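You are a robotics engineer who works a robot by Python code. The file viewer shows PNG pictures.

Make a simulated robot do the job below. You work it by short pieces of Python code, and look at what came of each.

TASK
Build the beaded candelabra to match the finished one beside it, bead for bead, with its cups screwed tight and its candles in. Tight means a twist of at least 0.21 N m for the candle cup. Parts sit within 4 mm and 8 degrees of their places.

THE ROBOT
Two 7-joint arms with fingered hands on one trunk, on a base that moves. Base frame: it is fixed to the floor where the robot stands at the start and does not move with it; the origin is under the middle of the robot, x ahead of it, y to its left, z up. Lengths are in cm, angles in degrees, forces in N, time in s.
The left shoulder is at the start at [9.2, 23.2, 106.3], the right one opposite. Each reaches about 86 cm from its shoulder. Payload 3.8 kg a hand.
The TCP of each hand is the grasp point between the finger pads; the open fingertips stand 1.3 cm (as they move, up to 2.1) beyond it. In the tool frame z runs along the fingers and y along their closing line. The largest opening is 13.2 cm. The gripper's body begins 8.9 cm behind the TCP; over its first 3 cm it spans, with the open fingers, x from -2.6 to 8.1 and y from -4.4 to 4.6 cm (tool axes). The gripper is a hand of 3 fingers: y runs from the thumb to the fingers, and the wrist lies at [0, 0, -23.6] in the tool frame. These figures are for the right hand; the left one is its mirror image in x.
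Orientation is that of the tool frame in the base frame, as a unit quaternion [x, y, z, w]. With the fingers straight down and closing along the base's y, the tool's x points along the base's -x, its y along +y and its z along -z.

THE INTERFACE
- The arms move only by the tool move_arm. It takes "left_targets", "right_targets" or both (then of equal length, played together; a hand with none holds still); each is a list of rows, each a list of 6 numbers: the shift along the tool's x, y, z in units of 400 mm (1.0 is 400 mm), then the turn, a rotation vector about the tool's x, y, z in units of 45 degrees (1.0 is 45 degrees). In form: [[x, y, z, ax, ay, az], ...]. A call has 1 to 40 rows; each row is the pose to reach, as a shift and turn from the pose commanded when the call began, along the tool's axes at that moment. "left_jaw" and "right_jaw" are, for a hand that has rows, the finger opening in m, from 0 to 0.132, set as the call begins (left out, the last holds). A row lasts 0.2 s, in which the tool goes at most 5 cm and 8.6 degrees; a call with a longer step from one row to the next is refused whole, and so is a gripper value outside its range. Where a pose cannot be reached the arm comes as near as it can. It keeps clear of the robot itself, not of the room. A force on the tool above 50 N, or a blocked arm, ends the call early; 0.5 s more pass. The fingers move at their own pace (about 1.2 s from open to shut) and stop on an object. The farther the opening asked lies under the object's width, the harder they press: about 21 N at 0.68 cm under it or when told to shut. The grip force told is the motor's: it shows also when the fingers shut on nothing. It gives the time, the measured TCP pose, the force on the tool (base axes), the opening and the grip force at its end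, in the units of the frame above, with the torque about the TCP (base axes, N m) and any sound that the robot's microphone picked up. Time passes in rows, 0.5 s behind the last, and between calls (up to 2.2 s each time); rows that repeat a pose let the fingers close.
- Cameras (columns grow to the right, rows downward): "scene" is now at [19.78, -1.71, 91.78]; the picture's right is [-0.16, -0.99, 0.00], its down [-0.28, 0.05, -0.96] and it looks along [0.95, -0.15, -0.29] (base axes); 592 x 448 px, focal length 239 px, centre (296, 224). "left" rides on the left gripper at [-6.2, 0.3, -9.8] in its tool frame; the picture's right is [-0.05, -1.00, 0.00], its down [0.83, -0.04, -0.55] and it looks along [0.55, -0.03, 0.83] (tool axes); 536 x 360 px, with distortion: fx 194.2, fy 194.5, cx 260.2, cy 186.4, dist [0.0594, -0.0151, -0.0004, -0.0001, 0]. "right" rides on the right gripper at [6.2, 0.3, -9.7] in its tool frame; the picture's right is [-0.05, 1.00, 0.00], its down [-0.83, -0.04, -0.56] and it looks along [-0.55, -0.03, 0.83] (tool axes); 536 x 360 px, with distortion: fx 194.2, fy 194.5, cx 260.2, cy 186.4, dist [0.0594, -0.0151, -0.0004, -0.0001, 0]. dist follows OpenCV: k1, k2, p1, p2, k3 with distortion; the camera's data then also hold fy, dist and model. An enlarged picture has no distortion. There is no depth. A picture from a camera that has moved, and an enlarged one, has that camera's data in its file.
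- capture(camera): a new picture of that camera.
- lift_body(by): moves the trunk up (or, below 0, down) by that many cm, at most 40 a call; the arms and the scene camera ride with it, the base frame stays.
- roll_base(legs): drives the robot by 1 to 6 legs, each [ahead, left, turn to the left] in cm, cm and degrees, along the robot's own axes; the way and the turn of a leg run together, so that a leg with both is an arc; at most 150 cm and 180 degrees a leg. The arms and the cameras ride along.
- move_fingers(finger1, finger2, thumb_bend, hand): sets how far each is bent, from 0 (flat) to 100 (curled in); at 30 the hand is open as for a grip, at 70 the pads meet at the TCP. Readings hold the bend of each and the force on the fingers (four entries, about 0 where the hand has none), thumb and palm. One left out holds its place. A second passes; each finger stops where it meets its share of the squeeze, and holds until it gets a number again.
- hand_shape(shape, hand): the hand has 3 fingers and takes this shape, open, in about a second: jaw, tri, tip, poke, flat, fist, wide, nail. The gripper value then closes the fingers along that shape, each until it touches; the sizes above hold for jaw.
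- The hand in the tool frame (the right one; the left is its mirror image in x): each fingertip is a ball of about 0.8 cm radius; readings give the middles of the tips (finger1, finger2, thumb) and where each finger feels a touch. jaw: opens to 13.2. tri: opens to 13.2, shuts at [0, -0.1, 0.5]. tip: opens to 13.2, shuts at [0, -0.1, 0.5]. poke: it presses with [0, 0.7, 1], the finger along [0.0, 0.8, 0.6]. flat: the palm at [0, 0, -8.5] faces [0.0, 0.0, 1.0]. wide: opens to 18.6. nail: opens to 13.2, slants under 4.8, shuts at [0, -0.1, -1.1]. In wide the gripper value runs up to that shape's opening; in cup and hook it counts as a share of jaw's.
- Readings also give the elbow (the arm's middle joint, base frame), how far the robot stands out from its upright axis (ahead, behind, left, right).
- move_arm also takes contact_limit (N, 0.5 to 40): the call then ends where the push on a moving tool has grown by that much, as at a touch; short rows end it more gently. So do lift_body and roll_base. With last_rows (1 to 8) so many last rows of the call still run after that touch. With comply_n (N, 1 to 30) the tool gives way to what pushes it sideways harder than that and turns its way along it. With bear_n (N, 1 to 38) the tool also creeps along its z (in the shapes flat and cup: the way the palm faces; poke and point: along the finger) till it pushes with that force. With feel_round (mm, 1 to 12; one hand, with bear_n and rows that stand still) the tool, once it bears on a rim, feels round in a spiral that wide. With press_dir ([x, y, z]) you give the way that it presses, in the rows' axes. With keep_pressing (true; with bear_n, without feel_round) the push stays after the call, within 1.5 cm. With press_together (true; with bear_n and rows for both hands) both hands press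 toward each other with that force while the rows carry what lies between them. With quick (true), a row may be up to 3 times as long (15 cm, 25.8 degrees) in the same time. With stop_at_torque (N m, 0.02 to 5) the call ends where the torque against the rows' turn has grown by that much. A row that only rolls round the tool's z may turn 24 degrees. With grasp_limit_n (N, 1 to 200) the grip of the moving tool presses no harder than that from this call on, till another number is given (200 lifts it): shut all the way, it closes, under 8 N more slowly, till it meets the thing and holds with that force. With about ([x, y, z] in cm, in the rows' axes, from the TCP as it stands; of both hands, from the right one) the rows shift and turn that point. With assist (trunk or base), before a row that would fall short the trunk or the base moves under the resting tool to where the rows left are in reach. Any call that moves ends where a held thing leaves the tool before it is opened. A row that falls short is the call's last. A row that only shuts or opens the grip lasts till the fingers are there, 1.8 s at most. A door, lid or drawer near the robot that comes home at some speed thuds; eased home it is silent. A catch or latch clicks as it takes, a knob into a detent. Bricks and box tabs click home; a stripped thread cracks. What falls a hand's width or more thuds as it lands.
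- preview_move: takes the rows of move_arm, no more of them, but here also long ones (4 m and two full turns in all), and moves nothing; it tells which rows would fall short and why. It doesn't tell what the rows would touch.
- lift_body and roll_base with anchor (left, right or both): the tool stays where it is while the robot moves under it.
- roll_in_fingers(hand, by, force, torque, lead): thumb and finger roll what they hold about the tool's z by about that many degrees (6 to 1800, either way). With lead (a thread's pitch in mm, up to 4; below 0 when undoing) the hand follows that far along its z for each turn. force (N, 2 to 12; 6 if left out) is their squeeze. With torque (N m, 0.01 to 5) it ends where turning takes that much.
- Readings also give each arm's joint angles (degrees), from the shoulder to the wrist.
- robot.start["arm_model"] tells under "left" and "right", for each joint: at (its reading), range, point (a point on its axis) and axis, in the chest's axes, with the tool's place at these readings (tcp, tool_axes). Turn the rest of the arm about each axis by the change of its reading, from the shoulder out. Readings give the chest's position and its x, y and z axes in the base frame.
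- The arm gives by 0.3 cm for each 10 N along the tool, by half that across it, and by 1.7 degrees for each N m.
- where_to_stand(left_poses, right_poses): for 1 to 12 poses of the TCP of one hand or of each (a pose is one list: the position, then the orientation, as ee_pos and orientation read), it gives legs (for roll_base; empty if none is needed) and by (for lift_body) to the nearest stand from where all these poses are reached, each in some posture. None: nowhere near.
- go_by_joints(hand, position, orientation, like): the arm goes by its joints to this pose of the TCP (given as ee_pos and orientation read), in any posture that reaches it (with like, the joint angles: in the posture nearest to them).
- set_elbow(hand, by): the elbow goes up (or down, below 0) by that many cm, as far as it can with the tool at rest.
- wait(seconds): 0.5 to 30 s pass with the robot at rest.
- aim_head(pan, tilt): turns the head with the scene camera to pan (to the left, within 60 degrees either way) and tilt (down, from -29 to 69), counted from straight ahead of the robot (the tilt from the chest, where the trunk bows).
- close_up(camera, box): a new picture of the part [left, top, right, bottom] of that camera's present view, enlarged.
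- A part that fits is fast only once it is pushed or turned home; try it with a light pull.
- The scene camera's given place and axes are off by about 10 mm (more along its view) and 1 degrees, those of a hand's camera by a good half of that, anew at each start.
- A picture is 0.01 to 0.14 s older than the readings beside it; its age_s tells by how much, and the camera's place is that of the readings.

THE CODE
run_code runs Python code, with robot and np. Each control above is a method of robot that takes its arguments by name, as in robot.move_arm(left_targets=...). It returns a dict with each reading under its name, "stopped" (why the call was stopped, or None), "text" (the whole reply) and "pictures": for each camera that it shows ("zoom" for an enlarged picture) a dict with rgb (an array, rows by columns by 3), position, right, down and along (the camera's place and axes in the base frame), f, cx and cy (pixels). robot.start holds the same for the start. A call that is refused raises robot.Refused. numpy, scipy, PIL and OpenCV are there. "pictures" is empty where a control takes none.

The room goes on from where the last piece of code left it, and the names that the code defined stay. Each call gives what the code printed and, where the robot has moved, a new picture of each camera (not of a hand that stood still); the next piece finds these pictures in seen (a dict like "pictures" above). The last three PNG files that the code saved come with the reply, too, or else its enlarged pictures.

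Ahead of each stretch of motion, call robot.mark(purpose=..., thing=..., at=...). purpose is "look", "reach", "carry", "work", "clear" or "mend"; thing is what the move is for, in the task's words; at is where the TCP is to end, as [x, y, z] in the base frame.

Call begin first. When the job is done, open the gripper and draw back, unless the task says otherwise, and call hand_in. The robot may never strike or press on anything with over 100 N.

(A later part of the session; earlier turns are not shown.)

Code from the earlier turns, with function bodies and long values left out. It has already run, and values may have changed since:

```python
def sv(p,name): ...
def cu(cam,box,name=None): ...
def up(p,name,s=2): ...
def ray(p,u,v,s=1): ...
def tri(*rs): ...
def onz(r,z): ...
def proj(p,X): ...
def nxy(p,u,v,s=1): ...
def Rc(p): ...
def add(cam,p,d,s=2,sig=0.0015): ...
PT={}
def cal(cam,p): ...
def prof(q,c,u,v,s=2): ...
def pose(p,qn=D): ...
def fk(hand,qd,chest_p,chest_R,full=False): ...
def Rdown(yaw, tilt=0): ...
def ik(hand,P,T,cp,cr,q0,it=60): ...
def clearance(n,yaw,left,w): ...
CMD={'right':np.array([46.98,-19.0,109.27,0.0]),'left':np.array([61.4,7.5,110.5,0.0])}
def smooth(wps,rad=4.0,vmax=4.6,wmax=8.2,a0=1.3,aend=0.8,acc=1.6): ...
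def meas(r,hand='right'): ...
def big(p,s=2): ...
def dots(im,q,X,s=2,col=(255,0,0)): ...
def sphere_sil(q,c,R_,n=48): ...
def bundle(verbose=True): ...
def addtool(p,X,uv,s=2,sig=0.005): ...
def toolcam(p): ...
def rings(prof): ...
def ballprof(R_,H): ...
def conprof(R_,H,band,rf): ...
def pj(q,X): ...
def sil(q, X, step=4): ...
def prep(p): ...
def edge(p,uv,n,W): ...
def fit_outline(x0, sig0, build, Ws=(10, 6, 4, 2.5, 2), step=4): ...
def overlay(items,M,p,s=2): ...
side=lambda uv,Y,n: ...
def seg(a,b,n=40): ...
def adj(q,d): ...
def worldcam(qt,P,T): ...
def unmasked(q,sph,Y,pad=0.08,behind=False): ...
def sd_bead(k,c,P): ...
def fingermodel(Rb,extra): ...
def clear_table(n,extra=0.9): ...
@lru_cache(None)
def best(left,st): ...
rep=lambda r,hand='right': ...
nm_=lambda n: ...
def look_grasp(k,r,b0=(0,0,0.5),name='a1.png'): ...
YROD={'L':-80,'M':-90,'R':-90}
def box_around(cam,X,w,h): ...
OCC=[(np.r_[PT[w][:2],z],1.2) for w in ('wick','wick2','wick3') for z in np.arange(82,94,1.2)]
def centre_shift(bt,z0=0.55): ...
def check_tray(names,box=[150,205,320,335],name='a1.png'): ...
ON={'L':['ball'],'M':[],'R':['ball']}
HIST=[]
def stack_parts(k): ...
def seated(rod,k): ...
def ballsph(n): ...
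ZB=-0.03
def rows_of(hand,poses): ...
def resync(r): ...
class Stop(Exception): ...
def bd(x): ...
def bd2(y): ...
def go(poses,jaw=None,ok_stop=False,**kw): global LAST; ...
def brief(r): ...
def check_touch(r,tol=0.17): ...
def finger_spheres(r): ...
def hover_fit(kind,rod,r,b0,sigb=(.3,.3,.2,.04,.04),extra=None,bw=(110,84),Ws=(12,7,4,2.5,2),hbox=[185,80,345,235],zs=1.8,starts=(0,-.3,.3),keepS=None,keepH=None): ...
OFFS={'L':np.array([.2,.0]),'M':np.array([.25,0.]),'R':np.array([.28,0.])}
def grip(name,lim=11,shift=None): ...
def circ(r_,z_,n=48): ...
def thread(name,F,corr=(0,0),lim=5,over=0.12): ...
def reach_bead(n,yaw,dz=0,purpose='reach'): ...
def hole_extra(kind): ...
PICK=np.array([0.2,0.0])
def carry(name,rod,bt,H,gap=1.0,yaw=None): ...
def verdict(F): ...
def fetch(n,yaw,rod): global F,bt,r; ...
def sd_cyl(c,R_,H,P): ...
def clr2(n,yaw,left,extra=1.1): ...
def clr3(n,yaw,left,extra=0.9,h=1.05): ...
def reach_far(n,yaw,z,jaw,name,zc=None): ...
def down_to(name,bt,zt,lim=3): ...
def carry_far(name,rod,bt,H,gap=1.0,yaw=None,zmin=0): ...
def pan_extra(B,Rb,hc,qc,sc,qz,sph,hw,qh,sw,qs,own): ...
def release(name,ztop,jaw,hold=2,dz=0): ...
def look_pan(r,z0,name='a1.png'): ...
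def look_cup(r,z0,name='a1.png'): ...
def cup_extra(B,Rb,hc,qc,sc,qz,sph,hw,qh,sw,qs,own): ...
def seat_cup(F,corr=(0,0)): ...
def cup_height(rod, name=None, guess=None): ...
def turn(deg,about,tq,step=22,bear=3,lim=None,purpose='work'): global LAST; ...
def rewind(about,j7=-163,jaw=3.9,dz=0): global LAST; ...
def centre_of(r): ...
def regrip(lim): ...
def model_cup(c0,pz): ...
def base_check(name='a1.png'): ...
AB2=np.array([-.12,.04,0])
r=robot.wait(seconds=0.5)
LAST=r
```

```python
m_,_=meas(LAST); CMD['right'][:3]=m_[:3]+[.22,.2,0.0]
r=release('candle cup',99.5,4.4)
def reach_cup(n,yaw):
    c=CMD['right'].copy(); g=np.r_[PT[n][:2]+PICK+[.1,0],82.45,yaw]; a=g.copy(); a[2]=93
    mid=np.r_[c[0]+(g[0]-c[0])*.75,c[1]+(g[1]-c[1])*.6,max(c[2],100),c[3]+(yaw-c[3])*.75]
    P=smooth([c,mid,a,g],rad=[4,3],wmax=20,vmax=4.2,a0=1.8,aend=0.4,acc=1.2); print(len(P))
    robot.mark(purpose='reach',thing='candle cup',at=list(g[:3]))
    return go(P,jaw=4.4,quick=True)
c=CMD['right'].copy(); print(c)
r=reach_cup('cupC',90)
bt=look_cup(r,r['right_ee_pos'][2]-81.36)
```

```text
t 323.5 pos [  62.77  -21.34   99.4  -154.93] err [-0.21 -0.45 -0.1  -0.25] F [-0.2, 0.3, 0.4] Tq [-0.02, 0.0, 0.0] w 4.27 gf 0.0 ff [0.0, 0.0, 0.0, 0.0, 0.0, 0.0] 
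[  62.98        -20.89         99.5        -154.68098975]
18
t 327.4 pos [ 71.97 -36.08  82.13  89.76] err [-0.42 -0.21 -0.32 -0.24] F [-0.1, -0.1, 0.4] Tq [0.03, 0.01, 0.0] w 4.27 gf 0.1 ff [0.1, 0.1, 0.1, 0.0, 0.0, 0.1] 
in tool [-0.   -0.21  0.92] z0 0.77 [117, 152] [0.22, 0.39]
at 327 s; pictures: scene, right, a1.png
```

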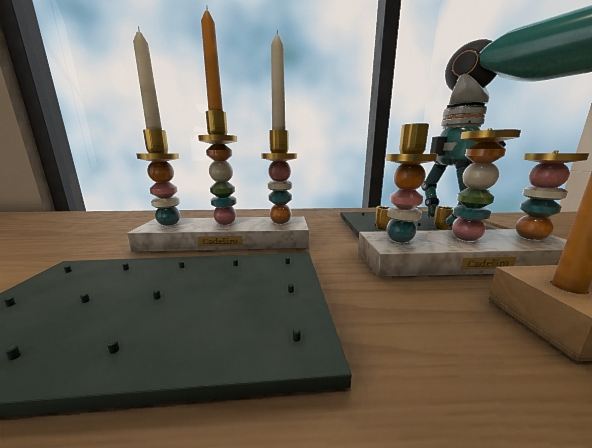

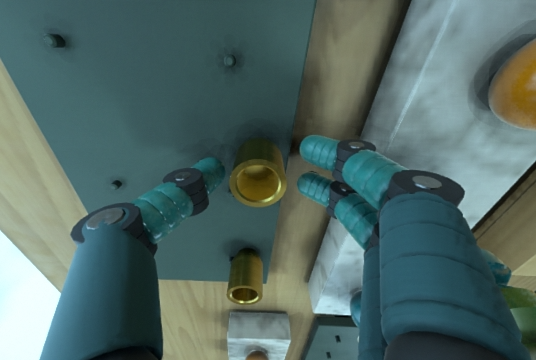

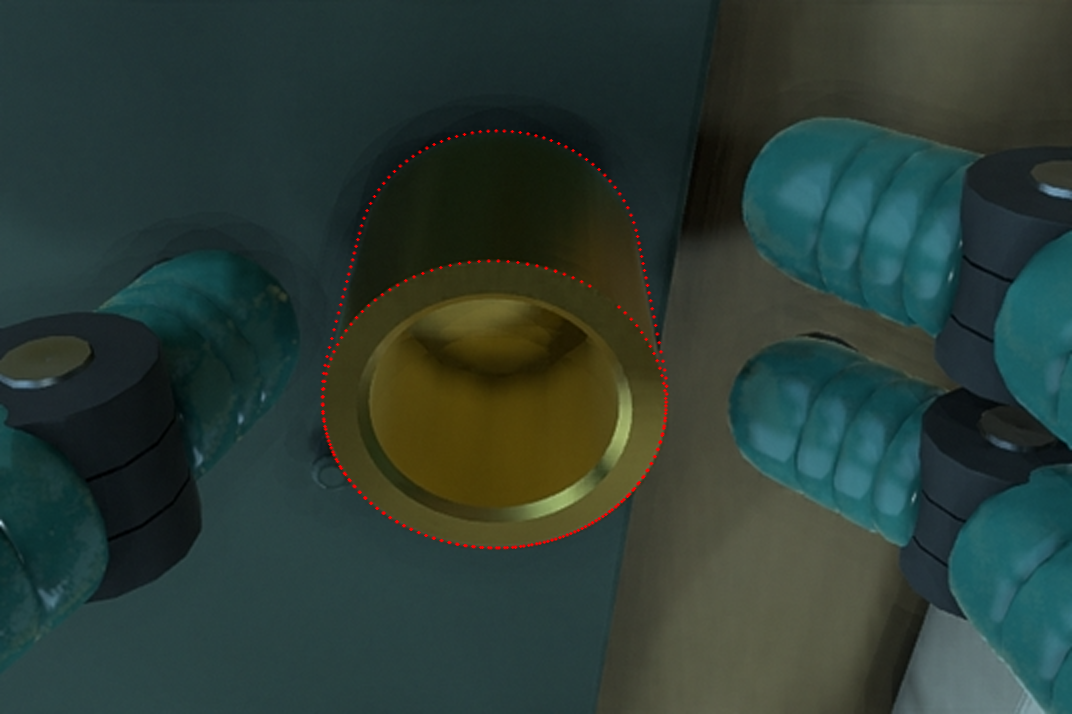

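```python
def carry_far(name,rod,bt,H,gap=1.0,yaw=None,zmin=0):
    c=CMD['right'].copy(); yaw=YROD[rod] if yaw is None else yaw; tip=PT['rod%s top'%rod]
    off=Rdown(yaw)@np.array(bt); hv=np.r_[tip[:2]-off[:2]+OFFS[rod],tip[2]+gap+H/2+bt[2]+ZB,yaw]
    zc=max(hv[2]+2.5,zmin); a=np.r_[c[:2],zc,c[3]+(yaw-c[3])*.5]; e=np.r_[hv[:2],zc,yaw]
    robot.mark(purpose='carry',thing=name,at=list(hv[:3]))
    return go(smooth([c,c+[0,0,5,0],a,e,hv],rad=[1,4,2],a0=0.8,aend=0.35,acc=1.1))
ON['L']=ON['L']; CUPON={'L':True}
sh=np.array([0,-0.17,-0.2])
r=grip('candle cup',lim=14,shift=sh)
b1=bt-sh+[0,0.08,0]
OFFS['R']=np.array([.4,0.1])
r=carry_far('candle cup','R',b1,4.04,gap=1.1,yaw=110)
OCC+= [(np.r_[PT['rodL top'][:2],z],1.7) for z in (93.5,94.5,95.5)]
F=hover_fit('cup','R',r,b1,extra=cup_extra,zs=2.4,bw=(130,99)); print(r['right_joint angles'],centre_of(r).round(2))
```

```text
t 329.0 pos [ 72.23 -36.09  82.46  89.68] err [-0.33 -0.22 -0.19 -0.32] F [-0.6, 0.7, -0.9] Tq [0.03, 0.0, 0.0] w 2.16 gf 13.8 ff [7.3, 5.8, 0.0, 0.1, 13.0, 0.0] 
   tips [[1.16, 1.85, 0.46], [-1.16, 1.81, 0.5], [0.03, -1.86, 0.41]] touch [[0.78, 1.39, 0.48], [-1.0, 1.36, 0.5], [0.08, -1.27, 0.4]]
t 331.5 pos [ 60.45 -40.04  97.5  109.54] err [-0.26 -0.25  0.   -0.46] F [-0.4, 0.3, -0.7] Tq [0.0, -0.02, -0.02] w 2.17 gf 14.0 ff [7.5, 6.4, 0.0, 0.1, 13.3, 0.0] 
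cmd-true [0.48 0.02 0.06] true-read [-0.21  0.24 -0.06] rot [ 0.08 -0.17  0.1 ] rod [0.09 0.14] | in tool [-0.04  0.17  1.17] tilt [-0.7 -1.2] n [85, 108] med [0.3, 0.4, 1.3, 1.2, 0.6, 1.4, 0.4, 0.2, 0.5, 0.1, 0.4, 0.3]
bottom->tip [ 0.27  0.02 -0.96] centre->tip [ 0.3   0.06 -2.98]
[96.1, 100.7, -49.7, 104.9, 106.7, -101.5, -167.1] [0.03 0.17 2.03]
at 332 s; pictures: scene, right, a2.png
```

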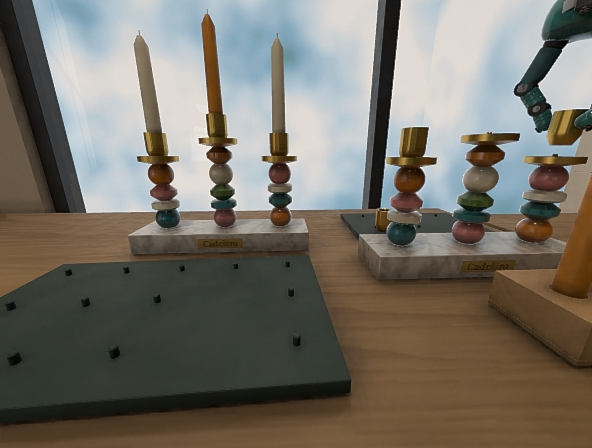

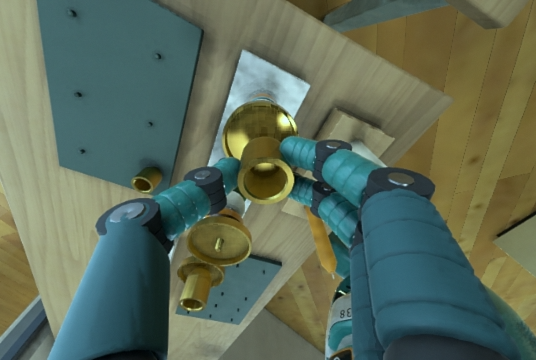

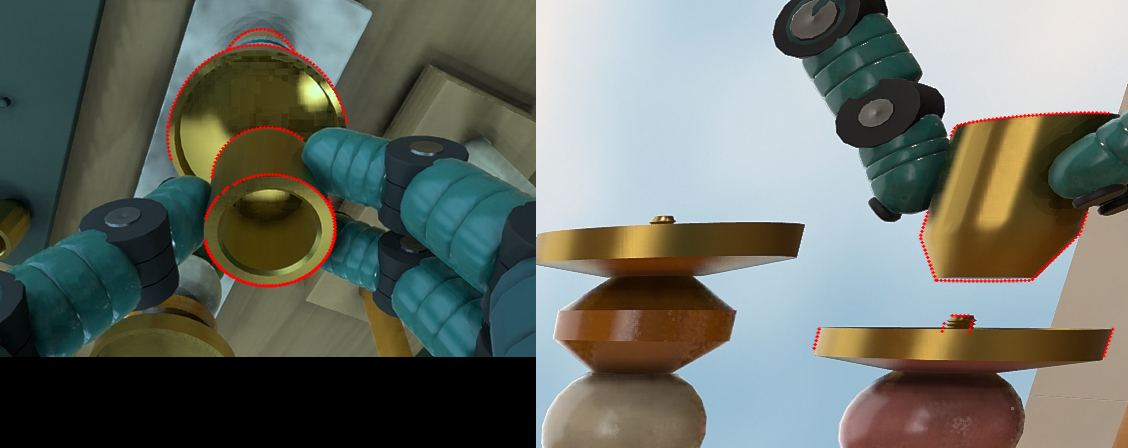

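```python
r=seat_cup(F,(0.01,0.02))
x=cup_height('R','a1.png',guess=0.35)
assert r['stopped'] and x[0]<0.5 and abs(x[2])<0.05
AB=np.array([-0.02,0.14,0])
r=turn(330,AB,0.15)
x=cup_height('R','a2.png',guess=0.25)
```

```text
t 333.9 pos [ 60.58 -40.    95.82 109.54] err [-0.42 -0.25  0.   -0.46] F [1.1, -0.1, -1.9] Tq [-0.03, 0.02, 0.02] w 2.16 gf 14.4 ff [7.6, 6.3, 0.1, 0.0, 13.7, 0.0] ["stopped in row 9 (right hand): the force on the tool changed by as much as was asked; the commanded pose now lies on the row's line, as far along as the tool got"]
entered by 0.72
cup over pan middle 0.33 side -0.02 lean 0.1 pan dz -0.13 side 0.04 [72, 98] [0.15, 0.22]
t 337.8 pos [  60.47  -39.96   95.77 -220.35] err [-0.49 -0.28  0.07 -0.35] F [1.1, -1.1, 2.2] Tq [0.04, 0.05, 0.0] w 2.17 gf 14.2 ff [8.9, 6.5, 0.0, 0.0, 13.9, 0.0] 
   turned 330.0 dz -0.05 j7 163.2 tips [[1.16, 1.85, 0.46], [-1.16, 1.84, 0.41], [0.03, -1.86, 0.41]]
cup over pan middle 0.24 side -0.01 lean 0.0 pan dz -0.13 side 0.04 [85, 98] [0.14, 0.24]
at 338 s; pictures: scene, right, a1.png, a2.png
```

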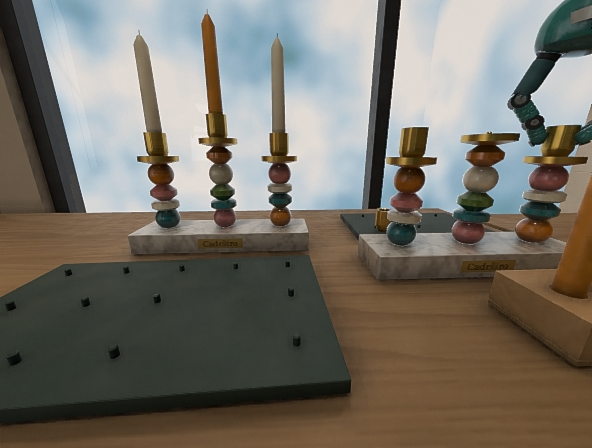

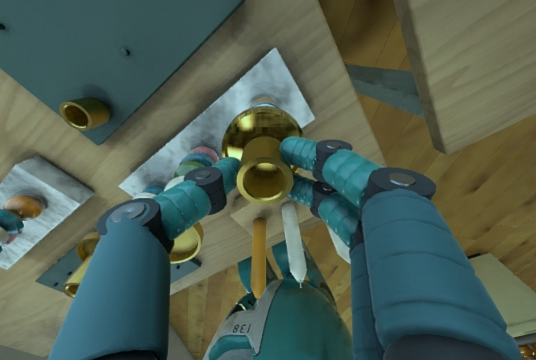

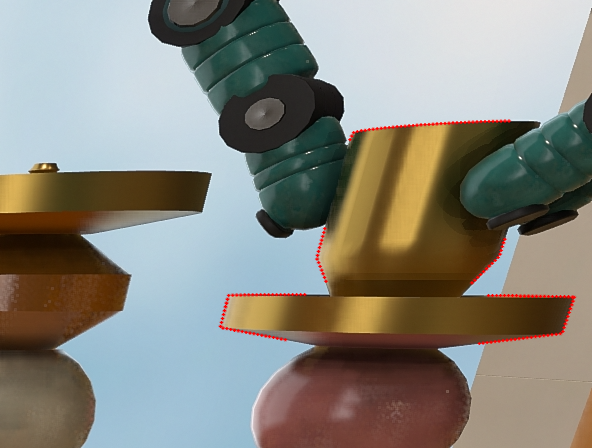

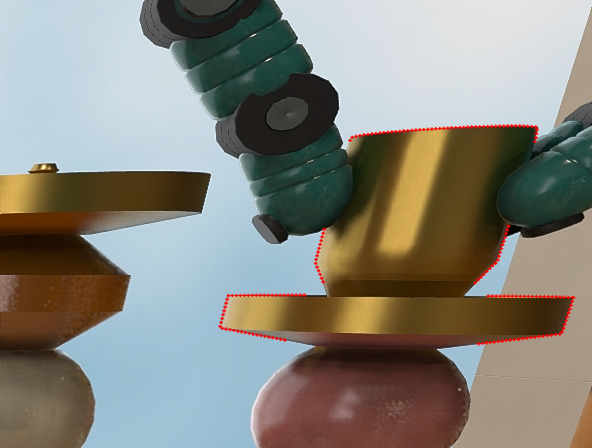

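```python
def run_down(rod,h,AB):
    for k in range(5):
        r=rewind(AB,j7=-165); r=regrip(14)
        if h<0.0: return h
        r=turn(330,AB,0.1,step=23.6,bear=0,lim=14)
        h=cup_height(rod,'a1.png',guess=h-0.09)[0]
        if r['stopped']: return h
h=run_down('R',0.24,AB)
```

```text
t 342.1 pos [ 60.5  -40.08  95.61 107.98] err [-0.5  -0.33 -0.09 -0.22] F [-0.1, 0.6, 0.1] Tq [-0.01, -0.01, 0.0] w 3.71 gf 0.1 ff [0.1, 0.1, 0.0, 0.0, 0.0, 0.0] 
t 343.1 pos [ 60.5  -40.08  95.61 107.98] err [-0.5  -0.33 -0.09 -0.22] F [1.0, 0.8, -0.7] Tq [0.03, 0.03, -0.01] w 2.01 gf 14.1 ff [3.3, 2.2, 0.0, 0.1, 6.1, 0.0] 
   centre [0.13 0.12 2.12]
t 347.1 pos [  60.47  -40.01   95.53 -222.09] err [-0.5  -0.32 -0.17 -0.29] F [0.2, 1.5, -1.0] Tq [-0.01, 0.02, 0.03] w 1.97 gf 10.4 ff [6.4, 5.1, 0.1, 0.1, 10.0, 0.0] 
   turned 330.0 dz -0.08 j7 164.8 tips [[1.23, 1.93, 0.62], [-1.19, 1.87, 0.46], [0.05, -2.0, 0.42]]
cup over pan middle 0.15 side -0.01 lean 0.1 pan dz -0.14 side 0.04 [87, 98] [0.12, 0.31]
t 351.9 pos [ 60.58 -40.07  95.71 107.82] err [-0.42 -0.32  0.01 -0.18] F [-0.6, -0.9, -0.3] Tq [-0.04, 0.0, -0.01] w 3.89 gf 0.1 ff [0.0, 0.0, 0.0, 0.1, 0.0, 0.0] 
t 353.4 pos [ 60.56 -40.07  95.66 107.82] err [-0.44 -0.32 -0.04 -0.18] F [-0.2, 0.1, -0.9] Tq [0.02, 0.04, 0.04] w 2.38 gf 13.9 ff [6.0, 5.9, 0.0, 0.0, 11.2, 0.0] 
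   centre [0.04 0.15 2.08]
t 356.6 pos [  60.38  -40.05   95.54 -222.31] err [-0.59 -0.36 -0.16 -0.31] F [-0.1, -2.6, 0.0] Tq [-0.07, 0.02, 0.0] w 2.31 gf 13.9 ff [8.1, 6.3, 0.0, 0.0, 10.7, 0.0] 
   turned 330.0 dz -0.12 j7 165.4 tips [[1.3, 1.8, 0.46], [-1.24, 1.79, 0.57], [0.06, -1.93, 0.32]]
cup over pan middle 0.05 side -0.01 lean 0.1 pan dz -0.13 side 0.05 [81, 98] [0.14, 0.29]
t 361.1 pos [ 60.27 -40.    95.54 108.23] err [-0.73 -0.25 -0.16 -0.17] F [-0.2, -0.2, 0.3] Tq [-0.01, 0.0, -0.01] w 3.97 gf 0.1 ff [0.0, 0.0, 0.1, 0.0, 0.0, 0.0] 
t 362.4 pos [ 60.26 -40.01  95.58 107.98] err [-0.74 -0.26 -0.12 -0.42] F [-0.2, 0.2, 0.0] Tq [-0.02, 0.01, 0.02] w 2.25 gf 9.6 ff [1.0, 2.0, 0.0, 0.0, 3.4, 0.0] 
   centre [0.1  0.01 2.2 ]
t 365.7 pos [  60.44  -40.05   95.52 -222.09] err [-0.52 -0.36 -0.18 -0.49] F [0.2, -3.7, 0.6] Tq [-0.03, 0.01, 0.06] w 2.01 gf 10.9 ff [7.3, 7.9, 0.0, 0.1, 11.2, 0.0] 
   turned 330.0 dz -0.06 j7 165.1 tips [[1.21, 1.8, 0.48], [-1.19, 1.82, 0.48], [0.0, -1.94, 0.34]]
cup over pan middle -0.04 side -0.02 lean 0.1 pan dz -0.14 side 0.04 [79, 98] [0.19, 0.28]
t 370.2 pos [ 60.39 -40.06  95.63 108.39] err [-0.61 -0.31 -0.07 -0.11] F [0.5, 0.2, -0.2] Tq [0.01, -0.01, 0.01] w 3.92 gf 0.0 ff [0.0, 0.0, 0.1, 0.0, 0.1, 0.0] 
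t 371.5 pos [ 60.41 -40.03  95.64 108.39] err [-0.59 -0.28 -0.06 -0.11] F [0.1, -0.3, -0.6] Tq [-0.02, 0.05, 0.06] w 2.05 gf 14.0 ff [5.9, 5.0, 0.1, 0.1, 10.7, 0.0] 
   centre [0.13 0.13 2.13]
at 372 s; pictures: scene, right, a1.png
```

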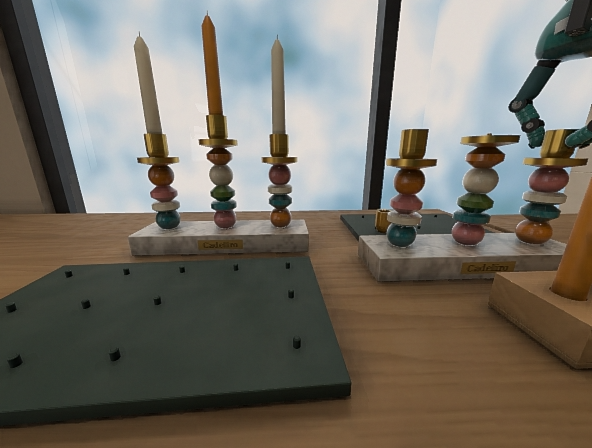

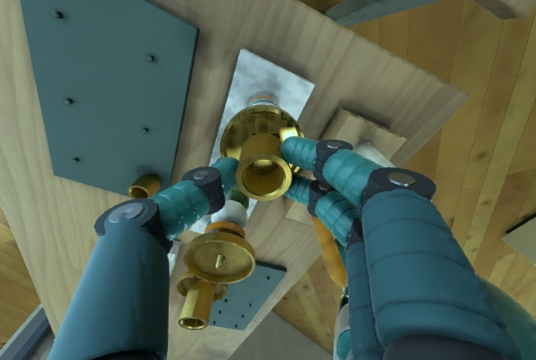

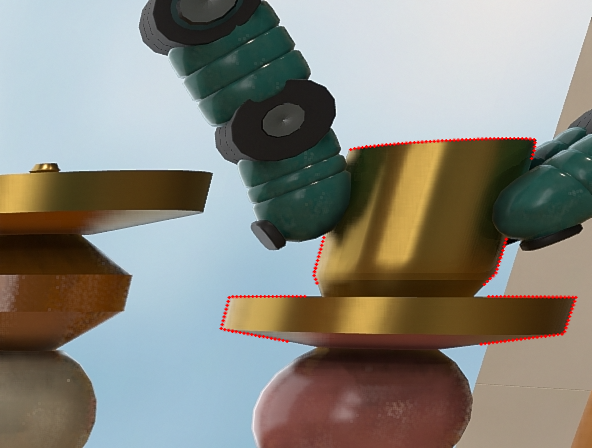

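```python
AB=np.array([0.03,0.12,0])
r=turn(165,AB,0.3,step=7,bear=0,lim=22)
x=cup_height('R','a1.png',guess=-0.04); base_check('a2.png')
```

```text
t 376.7 pos [ 60.26 -40.29  95.62 -56.72] err [-0.55 -0.38 -0.08 -0.22] F [2.6, -3.1, 1.0] Tq [-0.01, 0.0, 0.17] w 2.07 gf 21.2 ff [13.1, 10.2, 0.1, 0.0, 20.2, 0.1] 
   turned 165.0 dz -0.02 j7 -0.6 tips [[1.21, 1.81, 0.53], [-1.22, 1.67, 0.51], [-0.06, -1.89, 0.33]]
cup over pan middle -0.05 side -0.01 lean 0.1 pan dz -0.16 side 0.05 [77, 97] [0.13, 0.18]
base shift [-0.07  0.1 ] turn 0.32
at 377 s; pictures: scene, right, a1.png, a2.png
```

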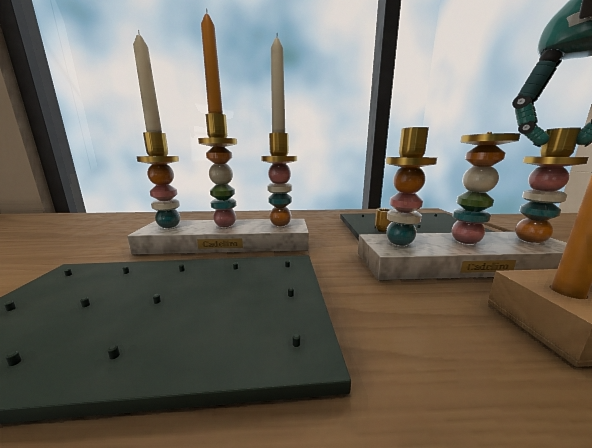

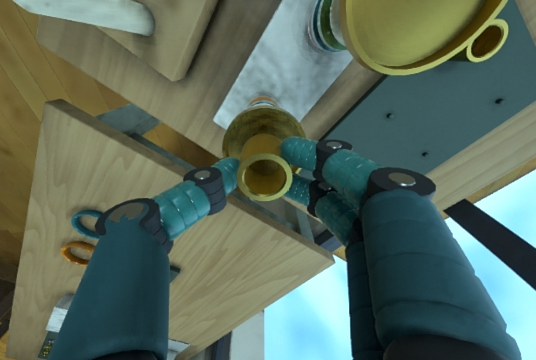

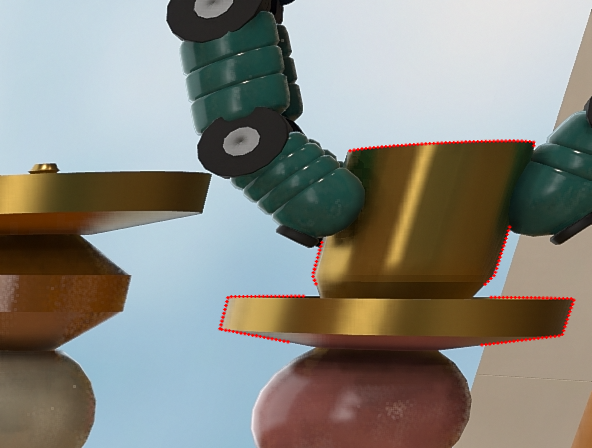

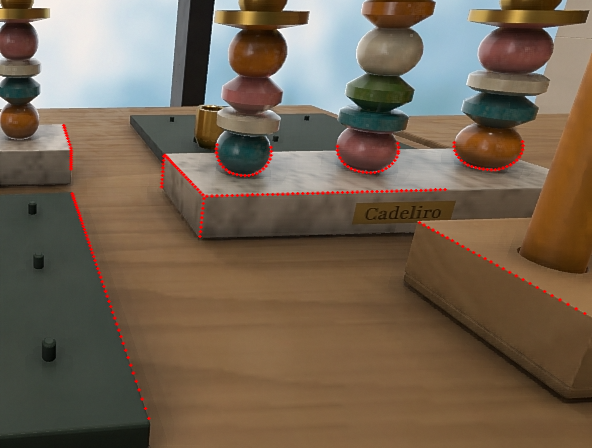

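```python
r=turn(112,AB,0.17,step=7,bear=0)
```

```text
t 381.5 pos [  60.24  -39.84   95.6  -168.29] err [-0.6  -0.13 -0.1   0.21] F [-0.8, -0.2, 0.8] Tq [-0.04, -0.06, 0.32] w 2.07 gf 21.0 ff [16.3, 9.1, 0.0, 0.0, 21.6, 0.1] 
   turned 112.0 dz -0.02 j7 111.3 tips [[1.18, 1.94, 0.5], [-1.22, 1.67, 0.51], [-0.06, -1.89, 0.33]]
at 381 s; pictures: scene, right
```

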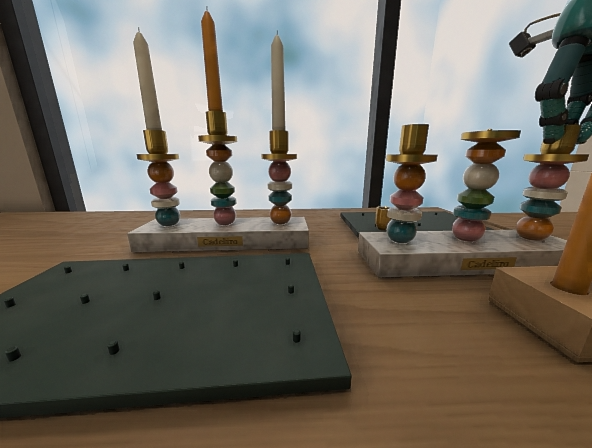

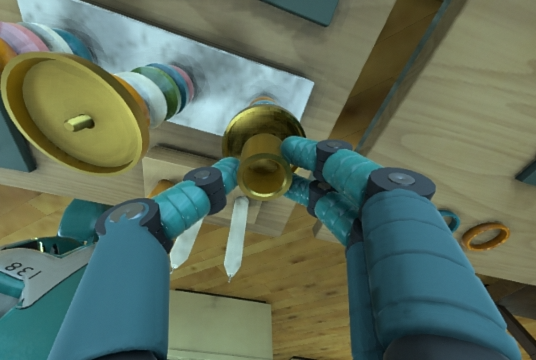

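```python
m_,_=meas(LAST); CMD['right'][:3]=m_[:3]+[.22,.2,0.0]
r=release('candle cup',99.8,4.4)
r=reach_cup('cupA',90)
bt=look_cup(r,r['right_ee_pos'][2]-81.3)
```

```text
t 383.8 pos [  60.18  -39.99   99.95 -168.75] err [-0.28 -0.35  0.15 -0.25] F [-0.5, -0.4, 0.5] Tq [-0.01, 0.0, -0.01] w 4.29 gf 0.1 ff [0.1, 0.1, 0.0, 0.0, 0.1, 0.1] 
18
t 387.6 pos [ 74.13 -25.06  82.54  89.84] err [-0.1  -0.15  0.09 -0.16] F [0.1, 0.5, -0.6] Tq [-0.02, 0.0, -0.02] w 4.29 gf 0.1 ff [0.1, 0.1, 0.1, 0.0, 0.0, 0.0] 
in tool [-0.03  0.19  1.25] z0 1.24 [118, 148] [0.21, 0.21]
at 388 s; pictures: scene, right, a1.png
```

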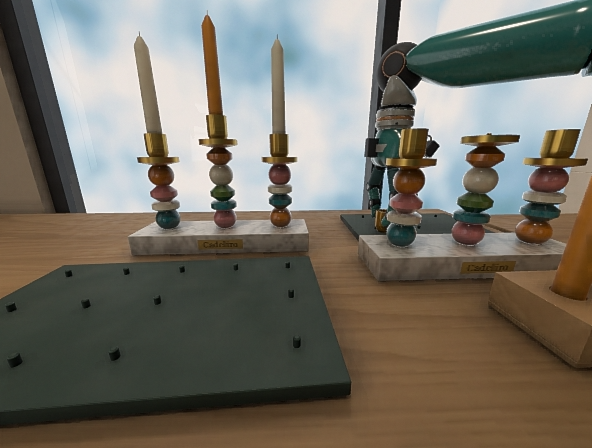

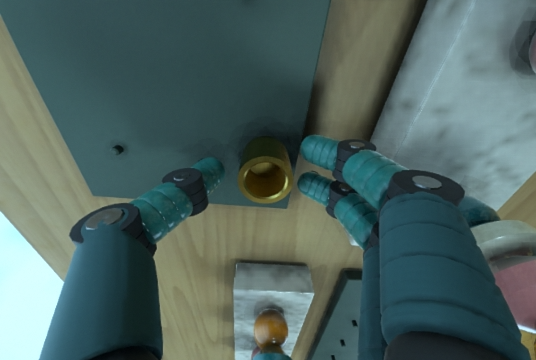

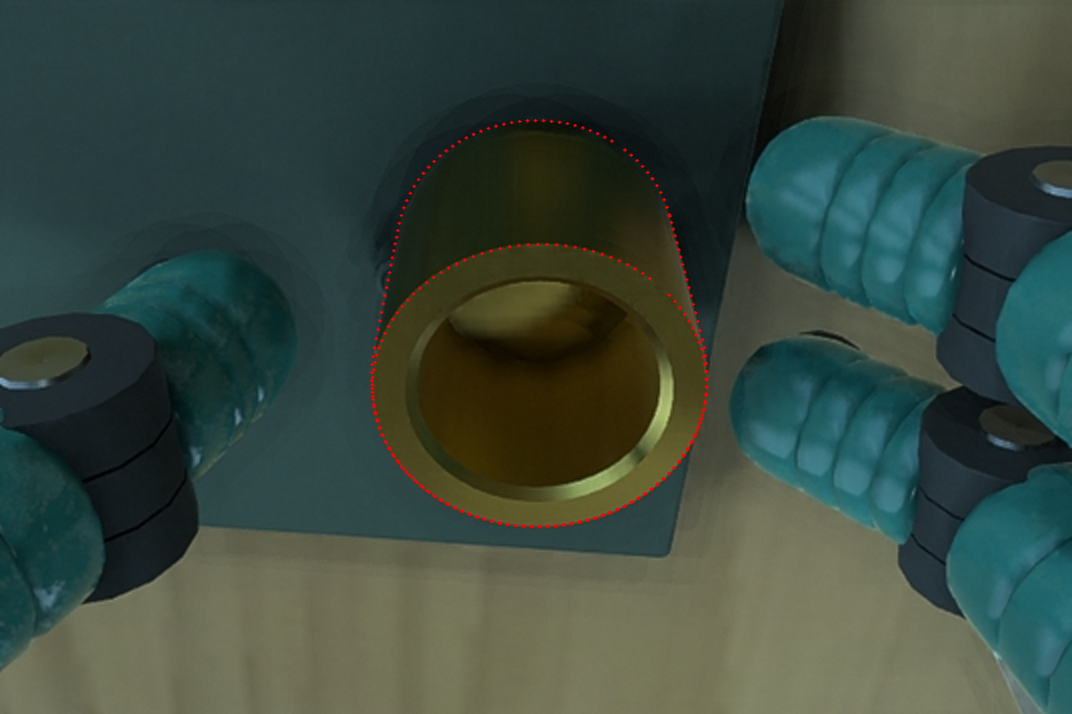

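```python
sh=np.array([0,0.2,0.1])
r=grip('candle cup',lim=14,shift=sh)
b1=bt-sh+[0,0.1,0]
OFFS['M']=np.array([.3,0.1])
r=carry_far('candle cup','M',b1,4.04,gap=1.1,yaw=122)
OCC+= [(np.r_[PT['rodR top'][:2],z],1.7) for z in (93.5,94.5,95.5)]
F=hover_fit('cup','M',r,b1,extra=cup_extra,zs=2.4,bw=(130,99)); print(r['right_joint angles'],centre_of(r).round(2))
```

```text
t 389.1 pos [ 73.93 -25.25  82.4   89.84] err [-0.1  -0.34  0.05 -0.16] F [0.5, 1.0, 0.0] Tq [0.0, 0.03, 0.01] w 2.24 gf 14.1 ff [6.4, 6.3, 0.0, 0.0, 12.0, 0.0] 
   tips [[1.17, 1.67, 0.44], [-1.19, 1.76, 0.54], [0.06, -1.99, 0.41]] touch [[0.76, 1.34, 0.53], [-0.9, 1.44, 0.44], [-0.01, -1.39, 0.4]]
t 391.8 pos [ 61.65 -30.93 100.46 121.85] err [-0.1  -0.57  0.3  -0.15] F [-0.5, 0.0, -0.7] Tq [0.0, -0.06, 0.0] w 2.24 gf 13.7 ff [6.8, 6.6, 0.0, 0.0, 12.2, 0.0] 
cmd-true [ 0.15  0.45 -1.06] true-read [-0.05  0.11  0.76] rot [0.01 0.14 0.01] rod [-0.03 -0.01] | in tool [-0.46  0.07  1.86] tilt [-3.1 -0.6] n [60, 125] med [0.4, 0.7, 0.8, 1.5, 2.5, 0.8, 0.9, 0.3, 2.3, 0.1, 0.7]
bottom->tip [-0.08 -0.06 -1.43] centre->tip [ 0.03 -0.04 -3.44]
[116.5, 89.4, -63.3, 106.3, 109.5, -104.2, -164.2] [-0.07  0.05  2.04]
at 392 s; pictures: scene, right, a2.png
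```

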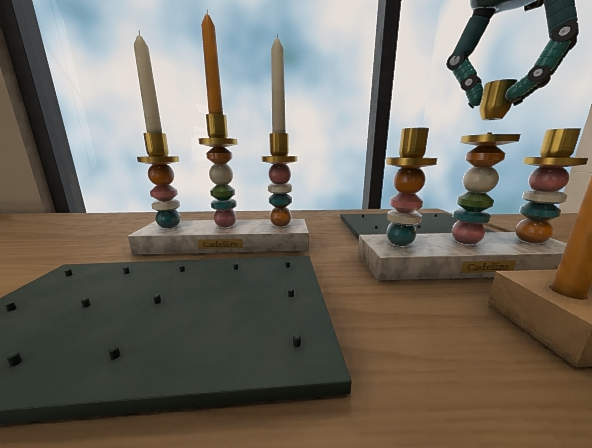

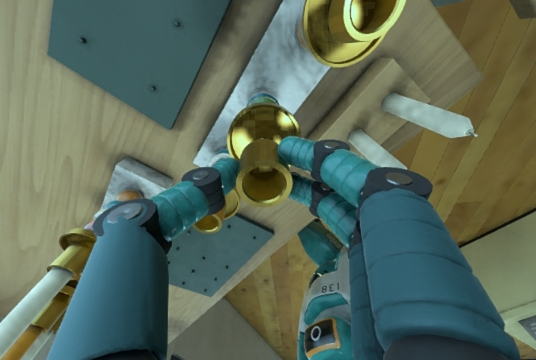

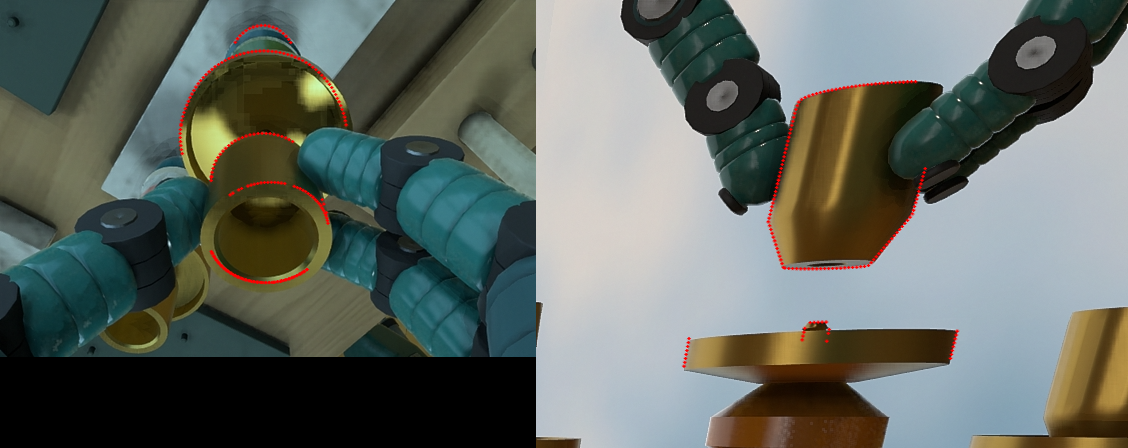

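```python
HIST.pop()
def cup_extra(B,Rb,hc,qc,sc,qz,sph,hw,qh,sw,qs,own):
    km=lambda uv,Y,n:unmasked(qc,sph,Y)
    return [(hc,qc,circ(1.48,2.02,120)@Rb.T+B,km,'line'),(hc,qc,circ(1.18,2.02,100)@Rb.T+B,km,'line')]
F=hover_fit('cup','M',r,[-.15,.07,1.15],sigb=(.15,.15,.05,.02,.02),extra=cup_extra,zs=2.4,bw=(130,99),Ws=(7,4,2.5,2),starts=(0,.15,-.15))
```

```text
cmd-true [ 0.16  0.33 -0.13] true-read [-0.06  0.24 -0.17] rot [-0.07  0.02  0.01] rod [-0.07 -0.02] | in tool [-0.15  0.09  1.05] tilt [-0.5 -0.9] n [87, 108] med [0.4, 0.3, 1.1, 0.3, 2.3, 1.7, 0.5, 0.2, 0.2, 0.1, 0.3, 0.2]
bottom->tip [-0.17  0.08 -1.3 ] centre->tip [-0.15  0.11 -3.32]
at 392 s; pictures: a2.png
```

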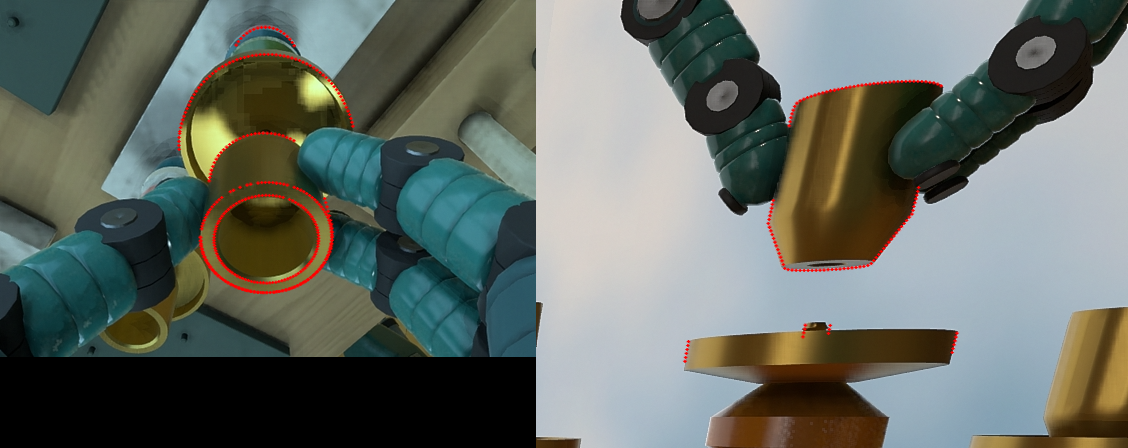

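```python
r=seat_cup(F,(0.03,0.04))
x=cup_height('M','a1.png',guess=0.35)
assert r['stopped'] and x[0]<0.45 and abs(x[2])<0.05
AB=np.array([-0.05,0.08,0])
r=turn(328,AB,0.15)
x2=cup_height('M','a2.png',guess=0.25)
assert r['stopped'] is None and x2[0]<x[0]-0.05 and abs(x2[2])<0.015
h=run_down('M',x2[0],AB)
```

```text
t 393.9 pos [ 61.42 -30.74  98.68 121.69] err [-0.19 -0.5   0.15 -0.31] F [-0.1, -1.1, -1.7] Tq [-0.04, 0.0, 0.02] w 1.82 gf 13.7 ff [6.0, 6.0, 0.0, 0.0, 9.6, 0.0] ["stopped in row 7 (right hand): the force on the tool changed by as much as was asked; the commanded pose now lies on the row's line, as far along as the tool got"]
entered by 0.48
cup over pan middle 0.63 side -0.17 lean 5.3 pan dz -0.13 side -0.09 [79, 89] [0.43, 0.23]
Traceback (most recent call last):
  File "code104", line 4, in <module>
    assert r['stopped'] and x[0]<0.45 and abs(x[2])<0.05
           ^^^^^^^^^^^^^^^^^^^^^^^^^^^^^^^^^^^^^^^^^^^^^
AssertionError
at 394 s; pictures: scene, right, a1.png
```

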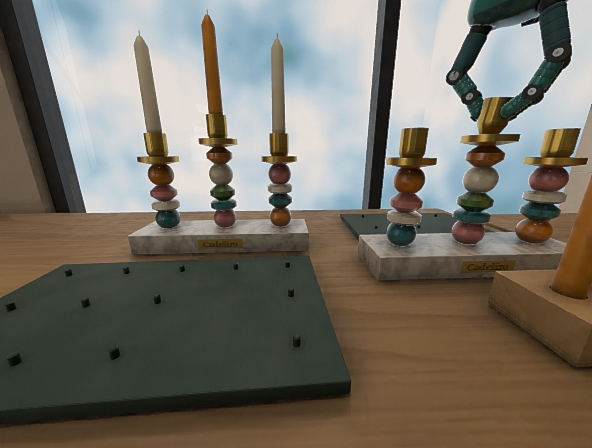

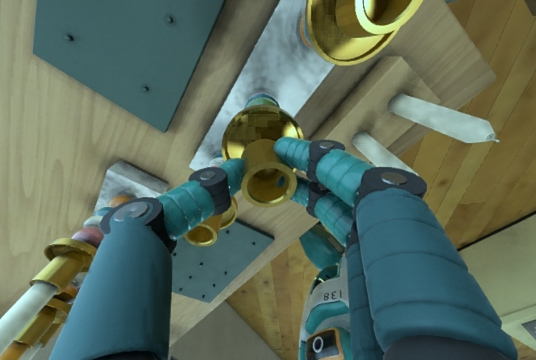

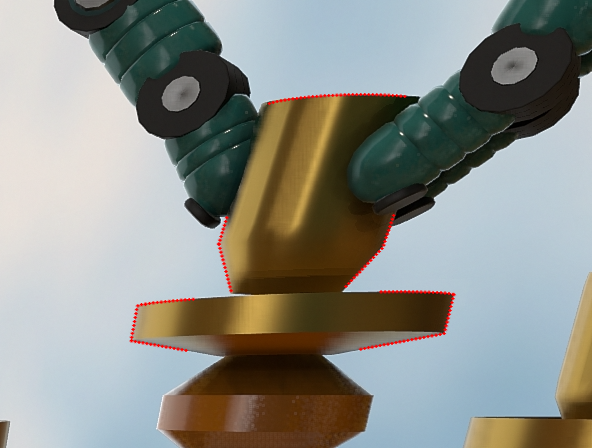

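```python
print(LAST['right_fingertips'],LAST.get('right_touch'),centre_of(LAST).round(2),CMD['right'])
F=hover_fit('cup','M',LAST,[0.1,.15,0.8],sigb=(.3,.3,.2,.1,.1),extra=cup_extra,zs=2.0,bw=(110,84),Ws=(12,7,4,2.5,2),starts=(0,.2,-.2))
hw,hc,sw,sc=F['pics']; sv(np.hstack([big(hc)[60:700,250:850],big(sc)[180:820,300:950]]),'a1.png')
```

```text
[[1.17, 1.5, 0.48], [-1.21, 1.73, 0.5], [0.0, -1.47, 0.17]] [[0.78, 1.37, 1.19], [-0.93, 1.53, 0.76], [-0.03, -1.21, 0.35]] [-0.15  0.3   1.78] [ 61.60957968 -30.24359379  98.52884812 122.        ]
cmd-true [ 0.15  0.33 -0.04] true-read [ 0.04  0.17 -0.12] rot [0.05 0.04 0.06] rod [-0.04 -0.01] | in tool [-0.18  0.18  1.08] tilt [-5.7 -1.6] n [69, 99] med [0.2, 0.4, 0.2, 0.3, 1.3, 1.6, 0.6, 0.2, 0.2, 0.1, 0.2, 0.2]
bottom->tip [-0.09 -0.04  0.44] centre->tip [ 0.11  0.02 -1.57]
at 394 s; pictures: a2.png, a1.png
```

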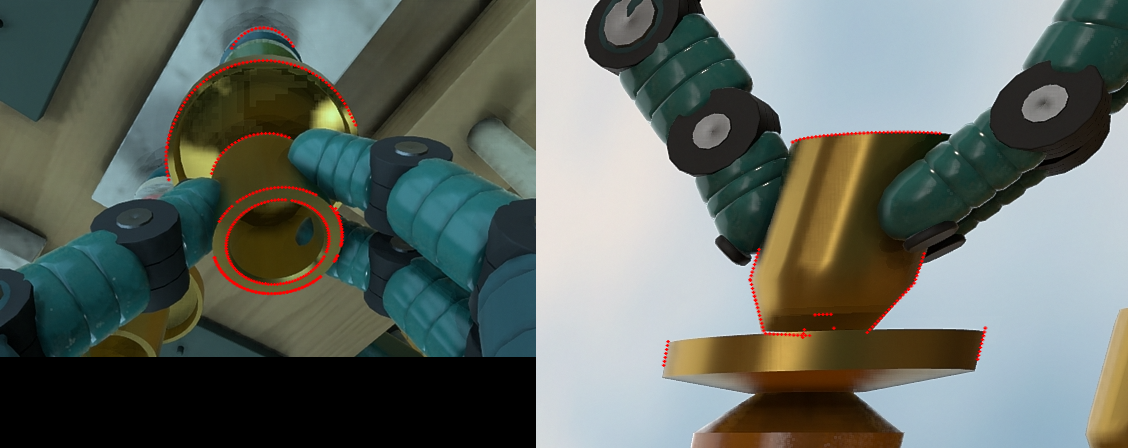

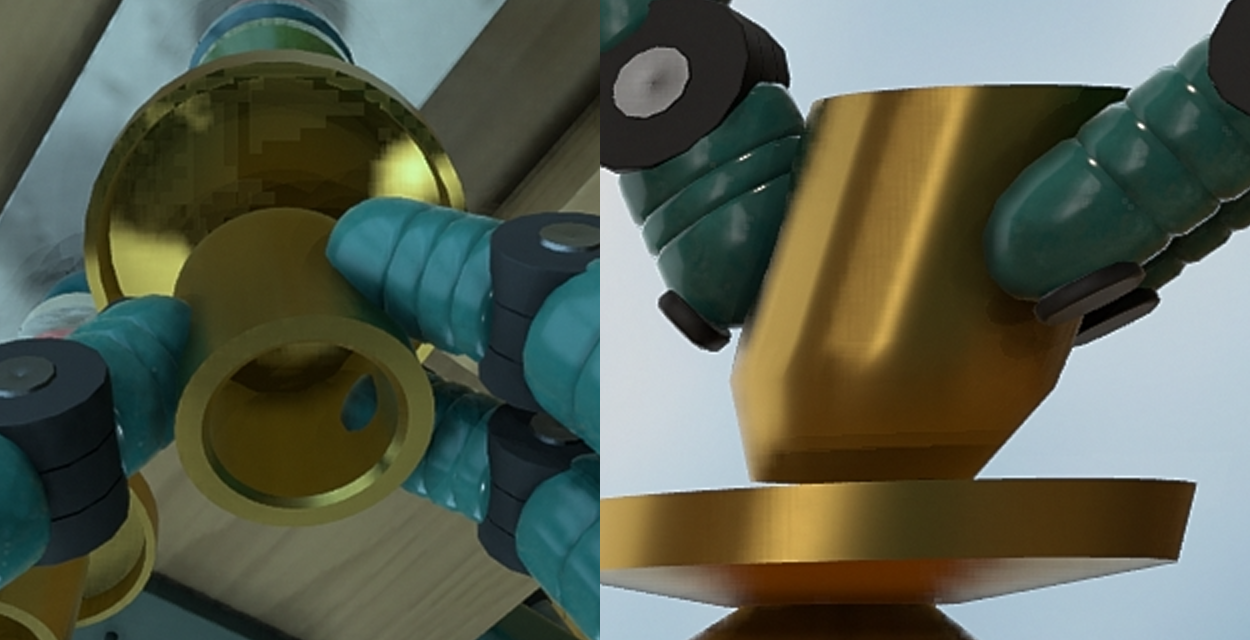

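```python
HIST.pop()
c=CMD['right'].copy()
robot.mark(purpose='mend',thing='candle cup',at=list(c[:3]+[.14,.04,0]))
r=go([c,c,c,c+[.05,.015,0,0],c+[.1,.03,0,0],c+[.14,.04,0,0]],jaw=0,grasp_limit_n=6,contact_limit=4,ok_stop=True)
print(r['right_fingertips'],r.get('right_touch'),centre_of(r).round(2))
F=hover_fit('cup','M',r,[-0.15,.15,1.08],sigb=(.3,.3,.15,.1,.1),extra=cup_extra,zs=2.0,bw=(110,84),Ws=(10,6,4,2.5,2),starts=(0,.15,-.15))
```

```text
t 395.4 pos [ 61.59 -30.53  98.73 121.69] err [-0.16 -0.33  0.2  -0.31] F [-1.0, -2.2, 0.0] Tq [-0.07, 0.05, 0.0] w 1.8 gf 5.9 ff [3.3, 2.6, 0.0, 0.0, 2.3, 0.0] 
[[1.17, 1.5, 0.48], [-1.21, 1.73, 0.5], [-0.04, -1.6, 0.36]] [[0.72, 1.39, 1.25], [-0.91, 1.53, 0.8], [0.02, -1.23, 0.29]] [-0.15  0.23  1.83]
cmd-true [ 0.18  0.25 -0.1 ] true-read [-0.02  0.08 -0.1 ] rot [0.04 0.05 0.06] rod [-0.04 -0.  ] | in tool [-0.17  0.21  1.16] tilt [-3.4  0.8] n [74, 99] med [0.2, 0.3, 0.4, 0.1, 1.7, 1.6, 0.5, 0.1, 0.2, 0.1, 0.2, 0.2]
bottom->tip [-0.11 -0.04  0.46] centre->tip [ 0.02 -0.07 -1.55]
at 395 s; pictures: scene, a2.png
```

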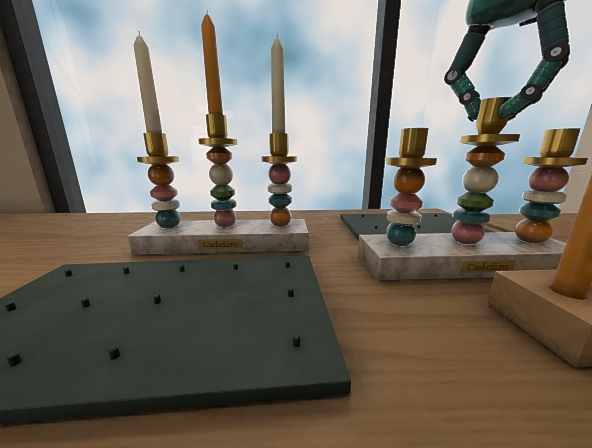

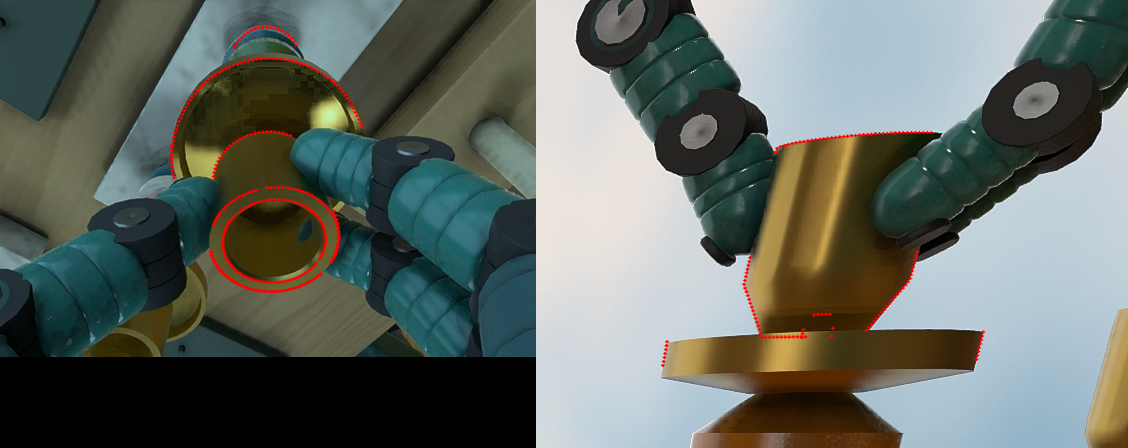

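```python
HIST.pop()
robot.mark(purpose='mend',thing='candle cup',at=list(CMD['right'][:3]))
r=go([CMD['right'].copy()],jaw=3.1)
print(r['right_fingertips'],r.get('right_touch'))
F=hover_fit('cup','M',r,[-0.15,.15,1.3],sigb=(.3,.3,.15,.1,.1),extra=cup_extra,zs=2.0,bw=(110,84),Ws=(12,7,4,2.5,2),starts=(0,.15,-.15))
x=cup_height('M')
```

```text
t 396.6 pos [ 61.64 -30.56  98.56 121.69] err [-0.11 -0.36  0.03 -0.31] F [-0.2, 0.1, 0.2] Tq [0.0, 0.04, 0.0] w 2.99 gf 0.0 ff [0.1, 0.1, 0.0, 0.1, 0.0, 0.0] 
[[1.2, 2.34, 0.58], [-1.24, 2.31, 0.52], [0.06, -2.4, 0.33]] None
cmd-true [ 0.18  0.15 -0.  ] true-read [-0.07  0.2  -0.03] rot [-0.06  0.02  0.07] rod [-0.07  0.  ] | in tool [0.03 0.25 1.4 ] tilt [ 0.4 -0.4] n [106, 119] med [0.2, 0.3, 0.6, 0.1, 2.0, 1.8, 0.6, 0.4, 0.2, 0.1, 0.2, 0.1]
bottom->tip [-0.07  0.02  0.81] centre->tip [-0.09  0.03 -1.21]
cup over pan middle 0.33 side -0.04 lean 0.1 pan dz -0.12 side -0.09 [108, 89] [0.11, 0.23]
at 397 s; pictures: scene, right, a2.png
```

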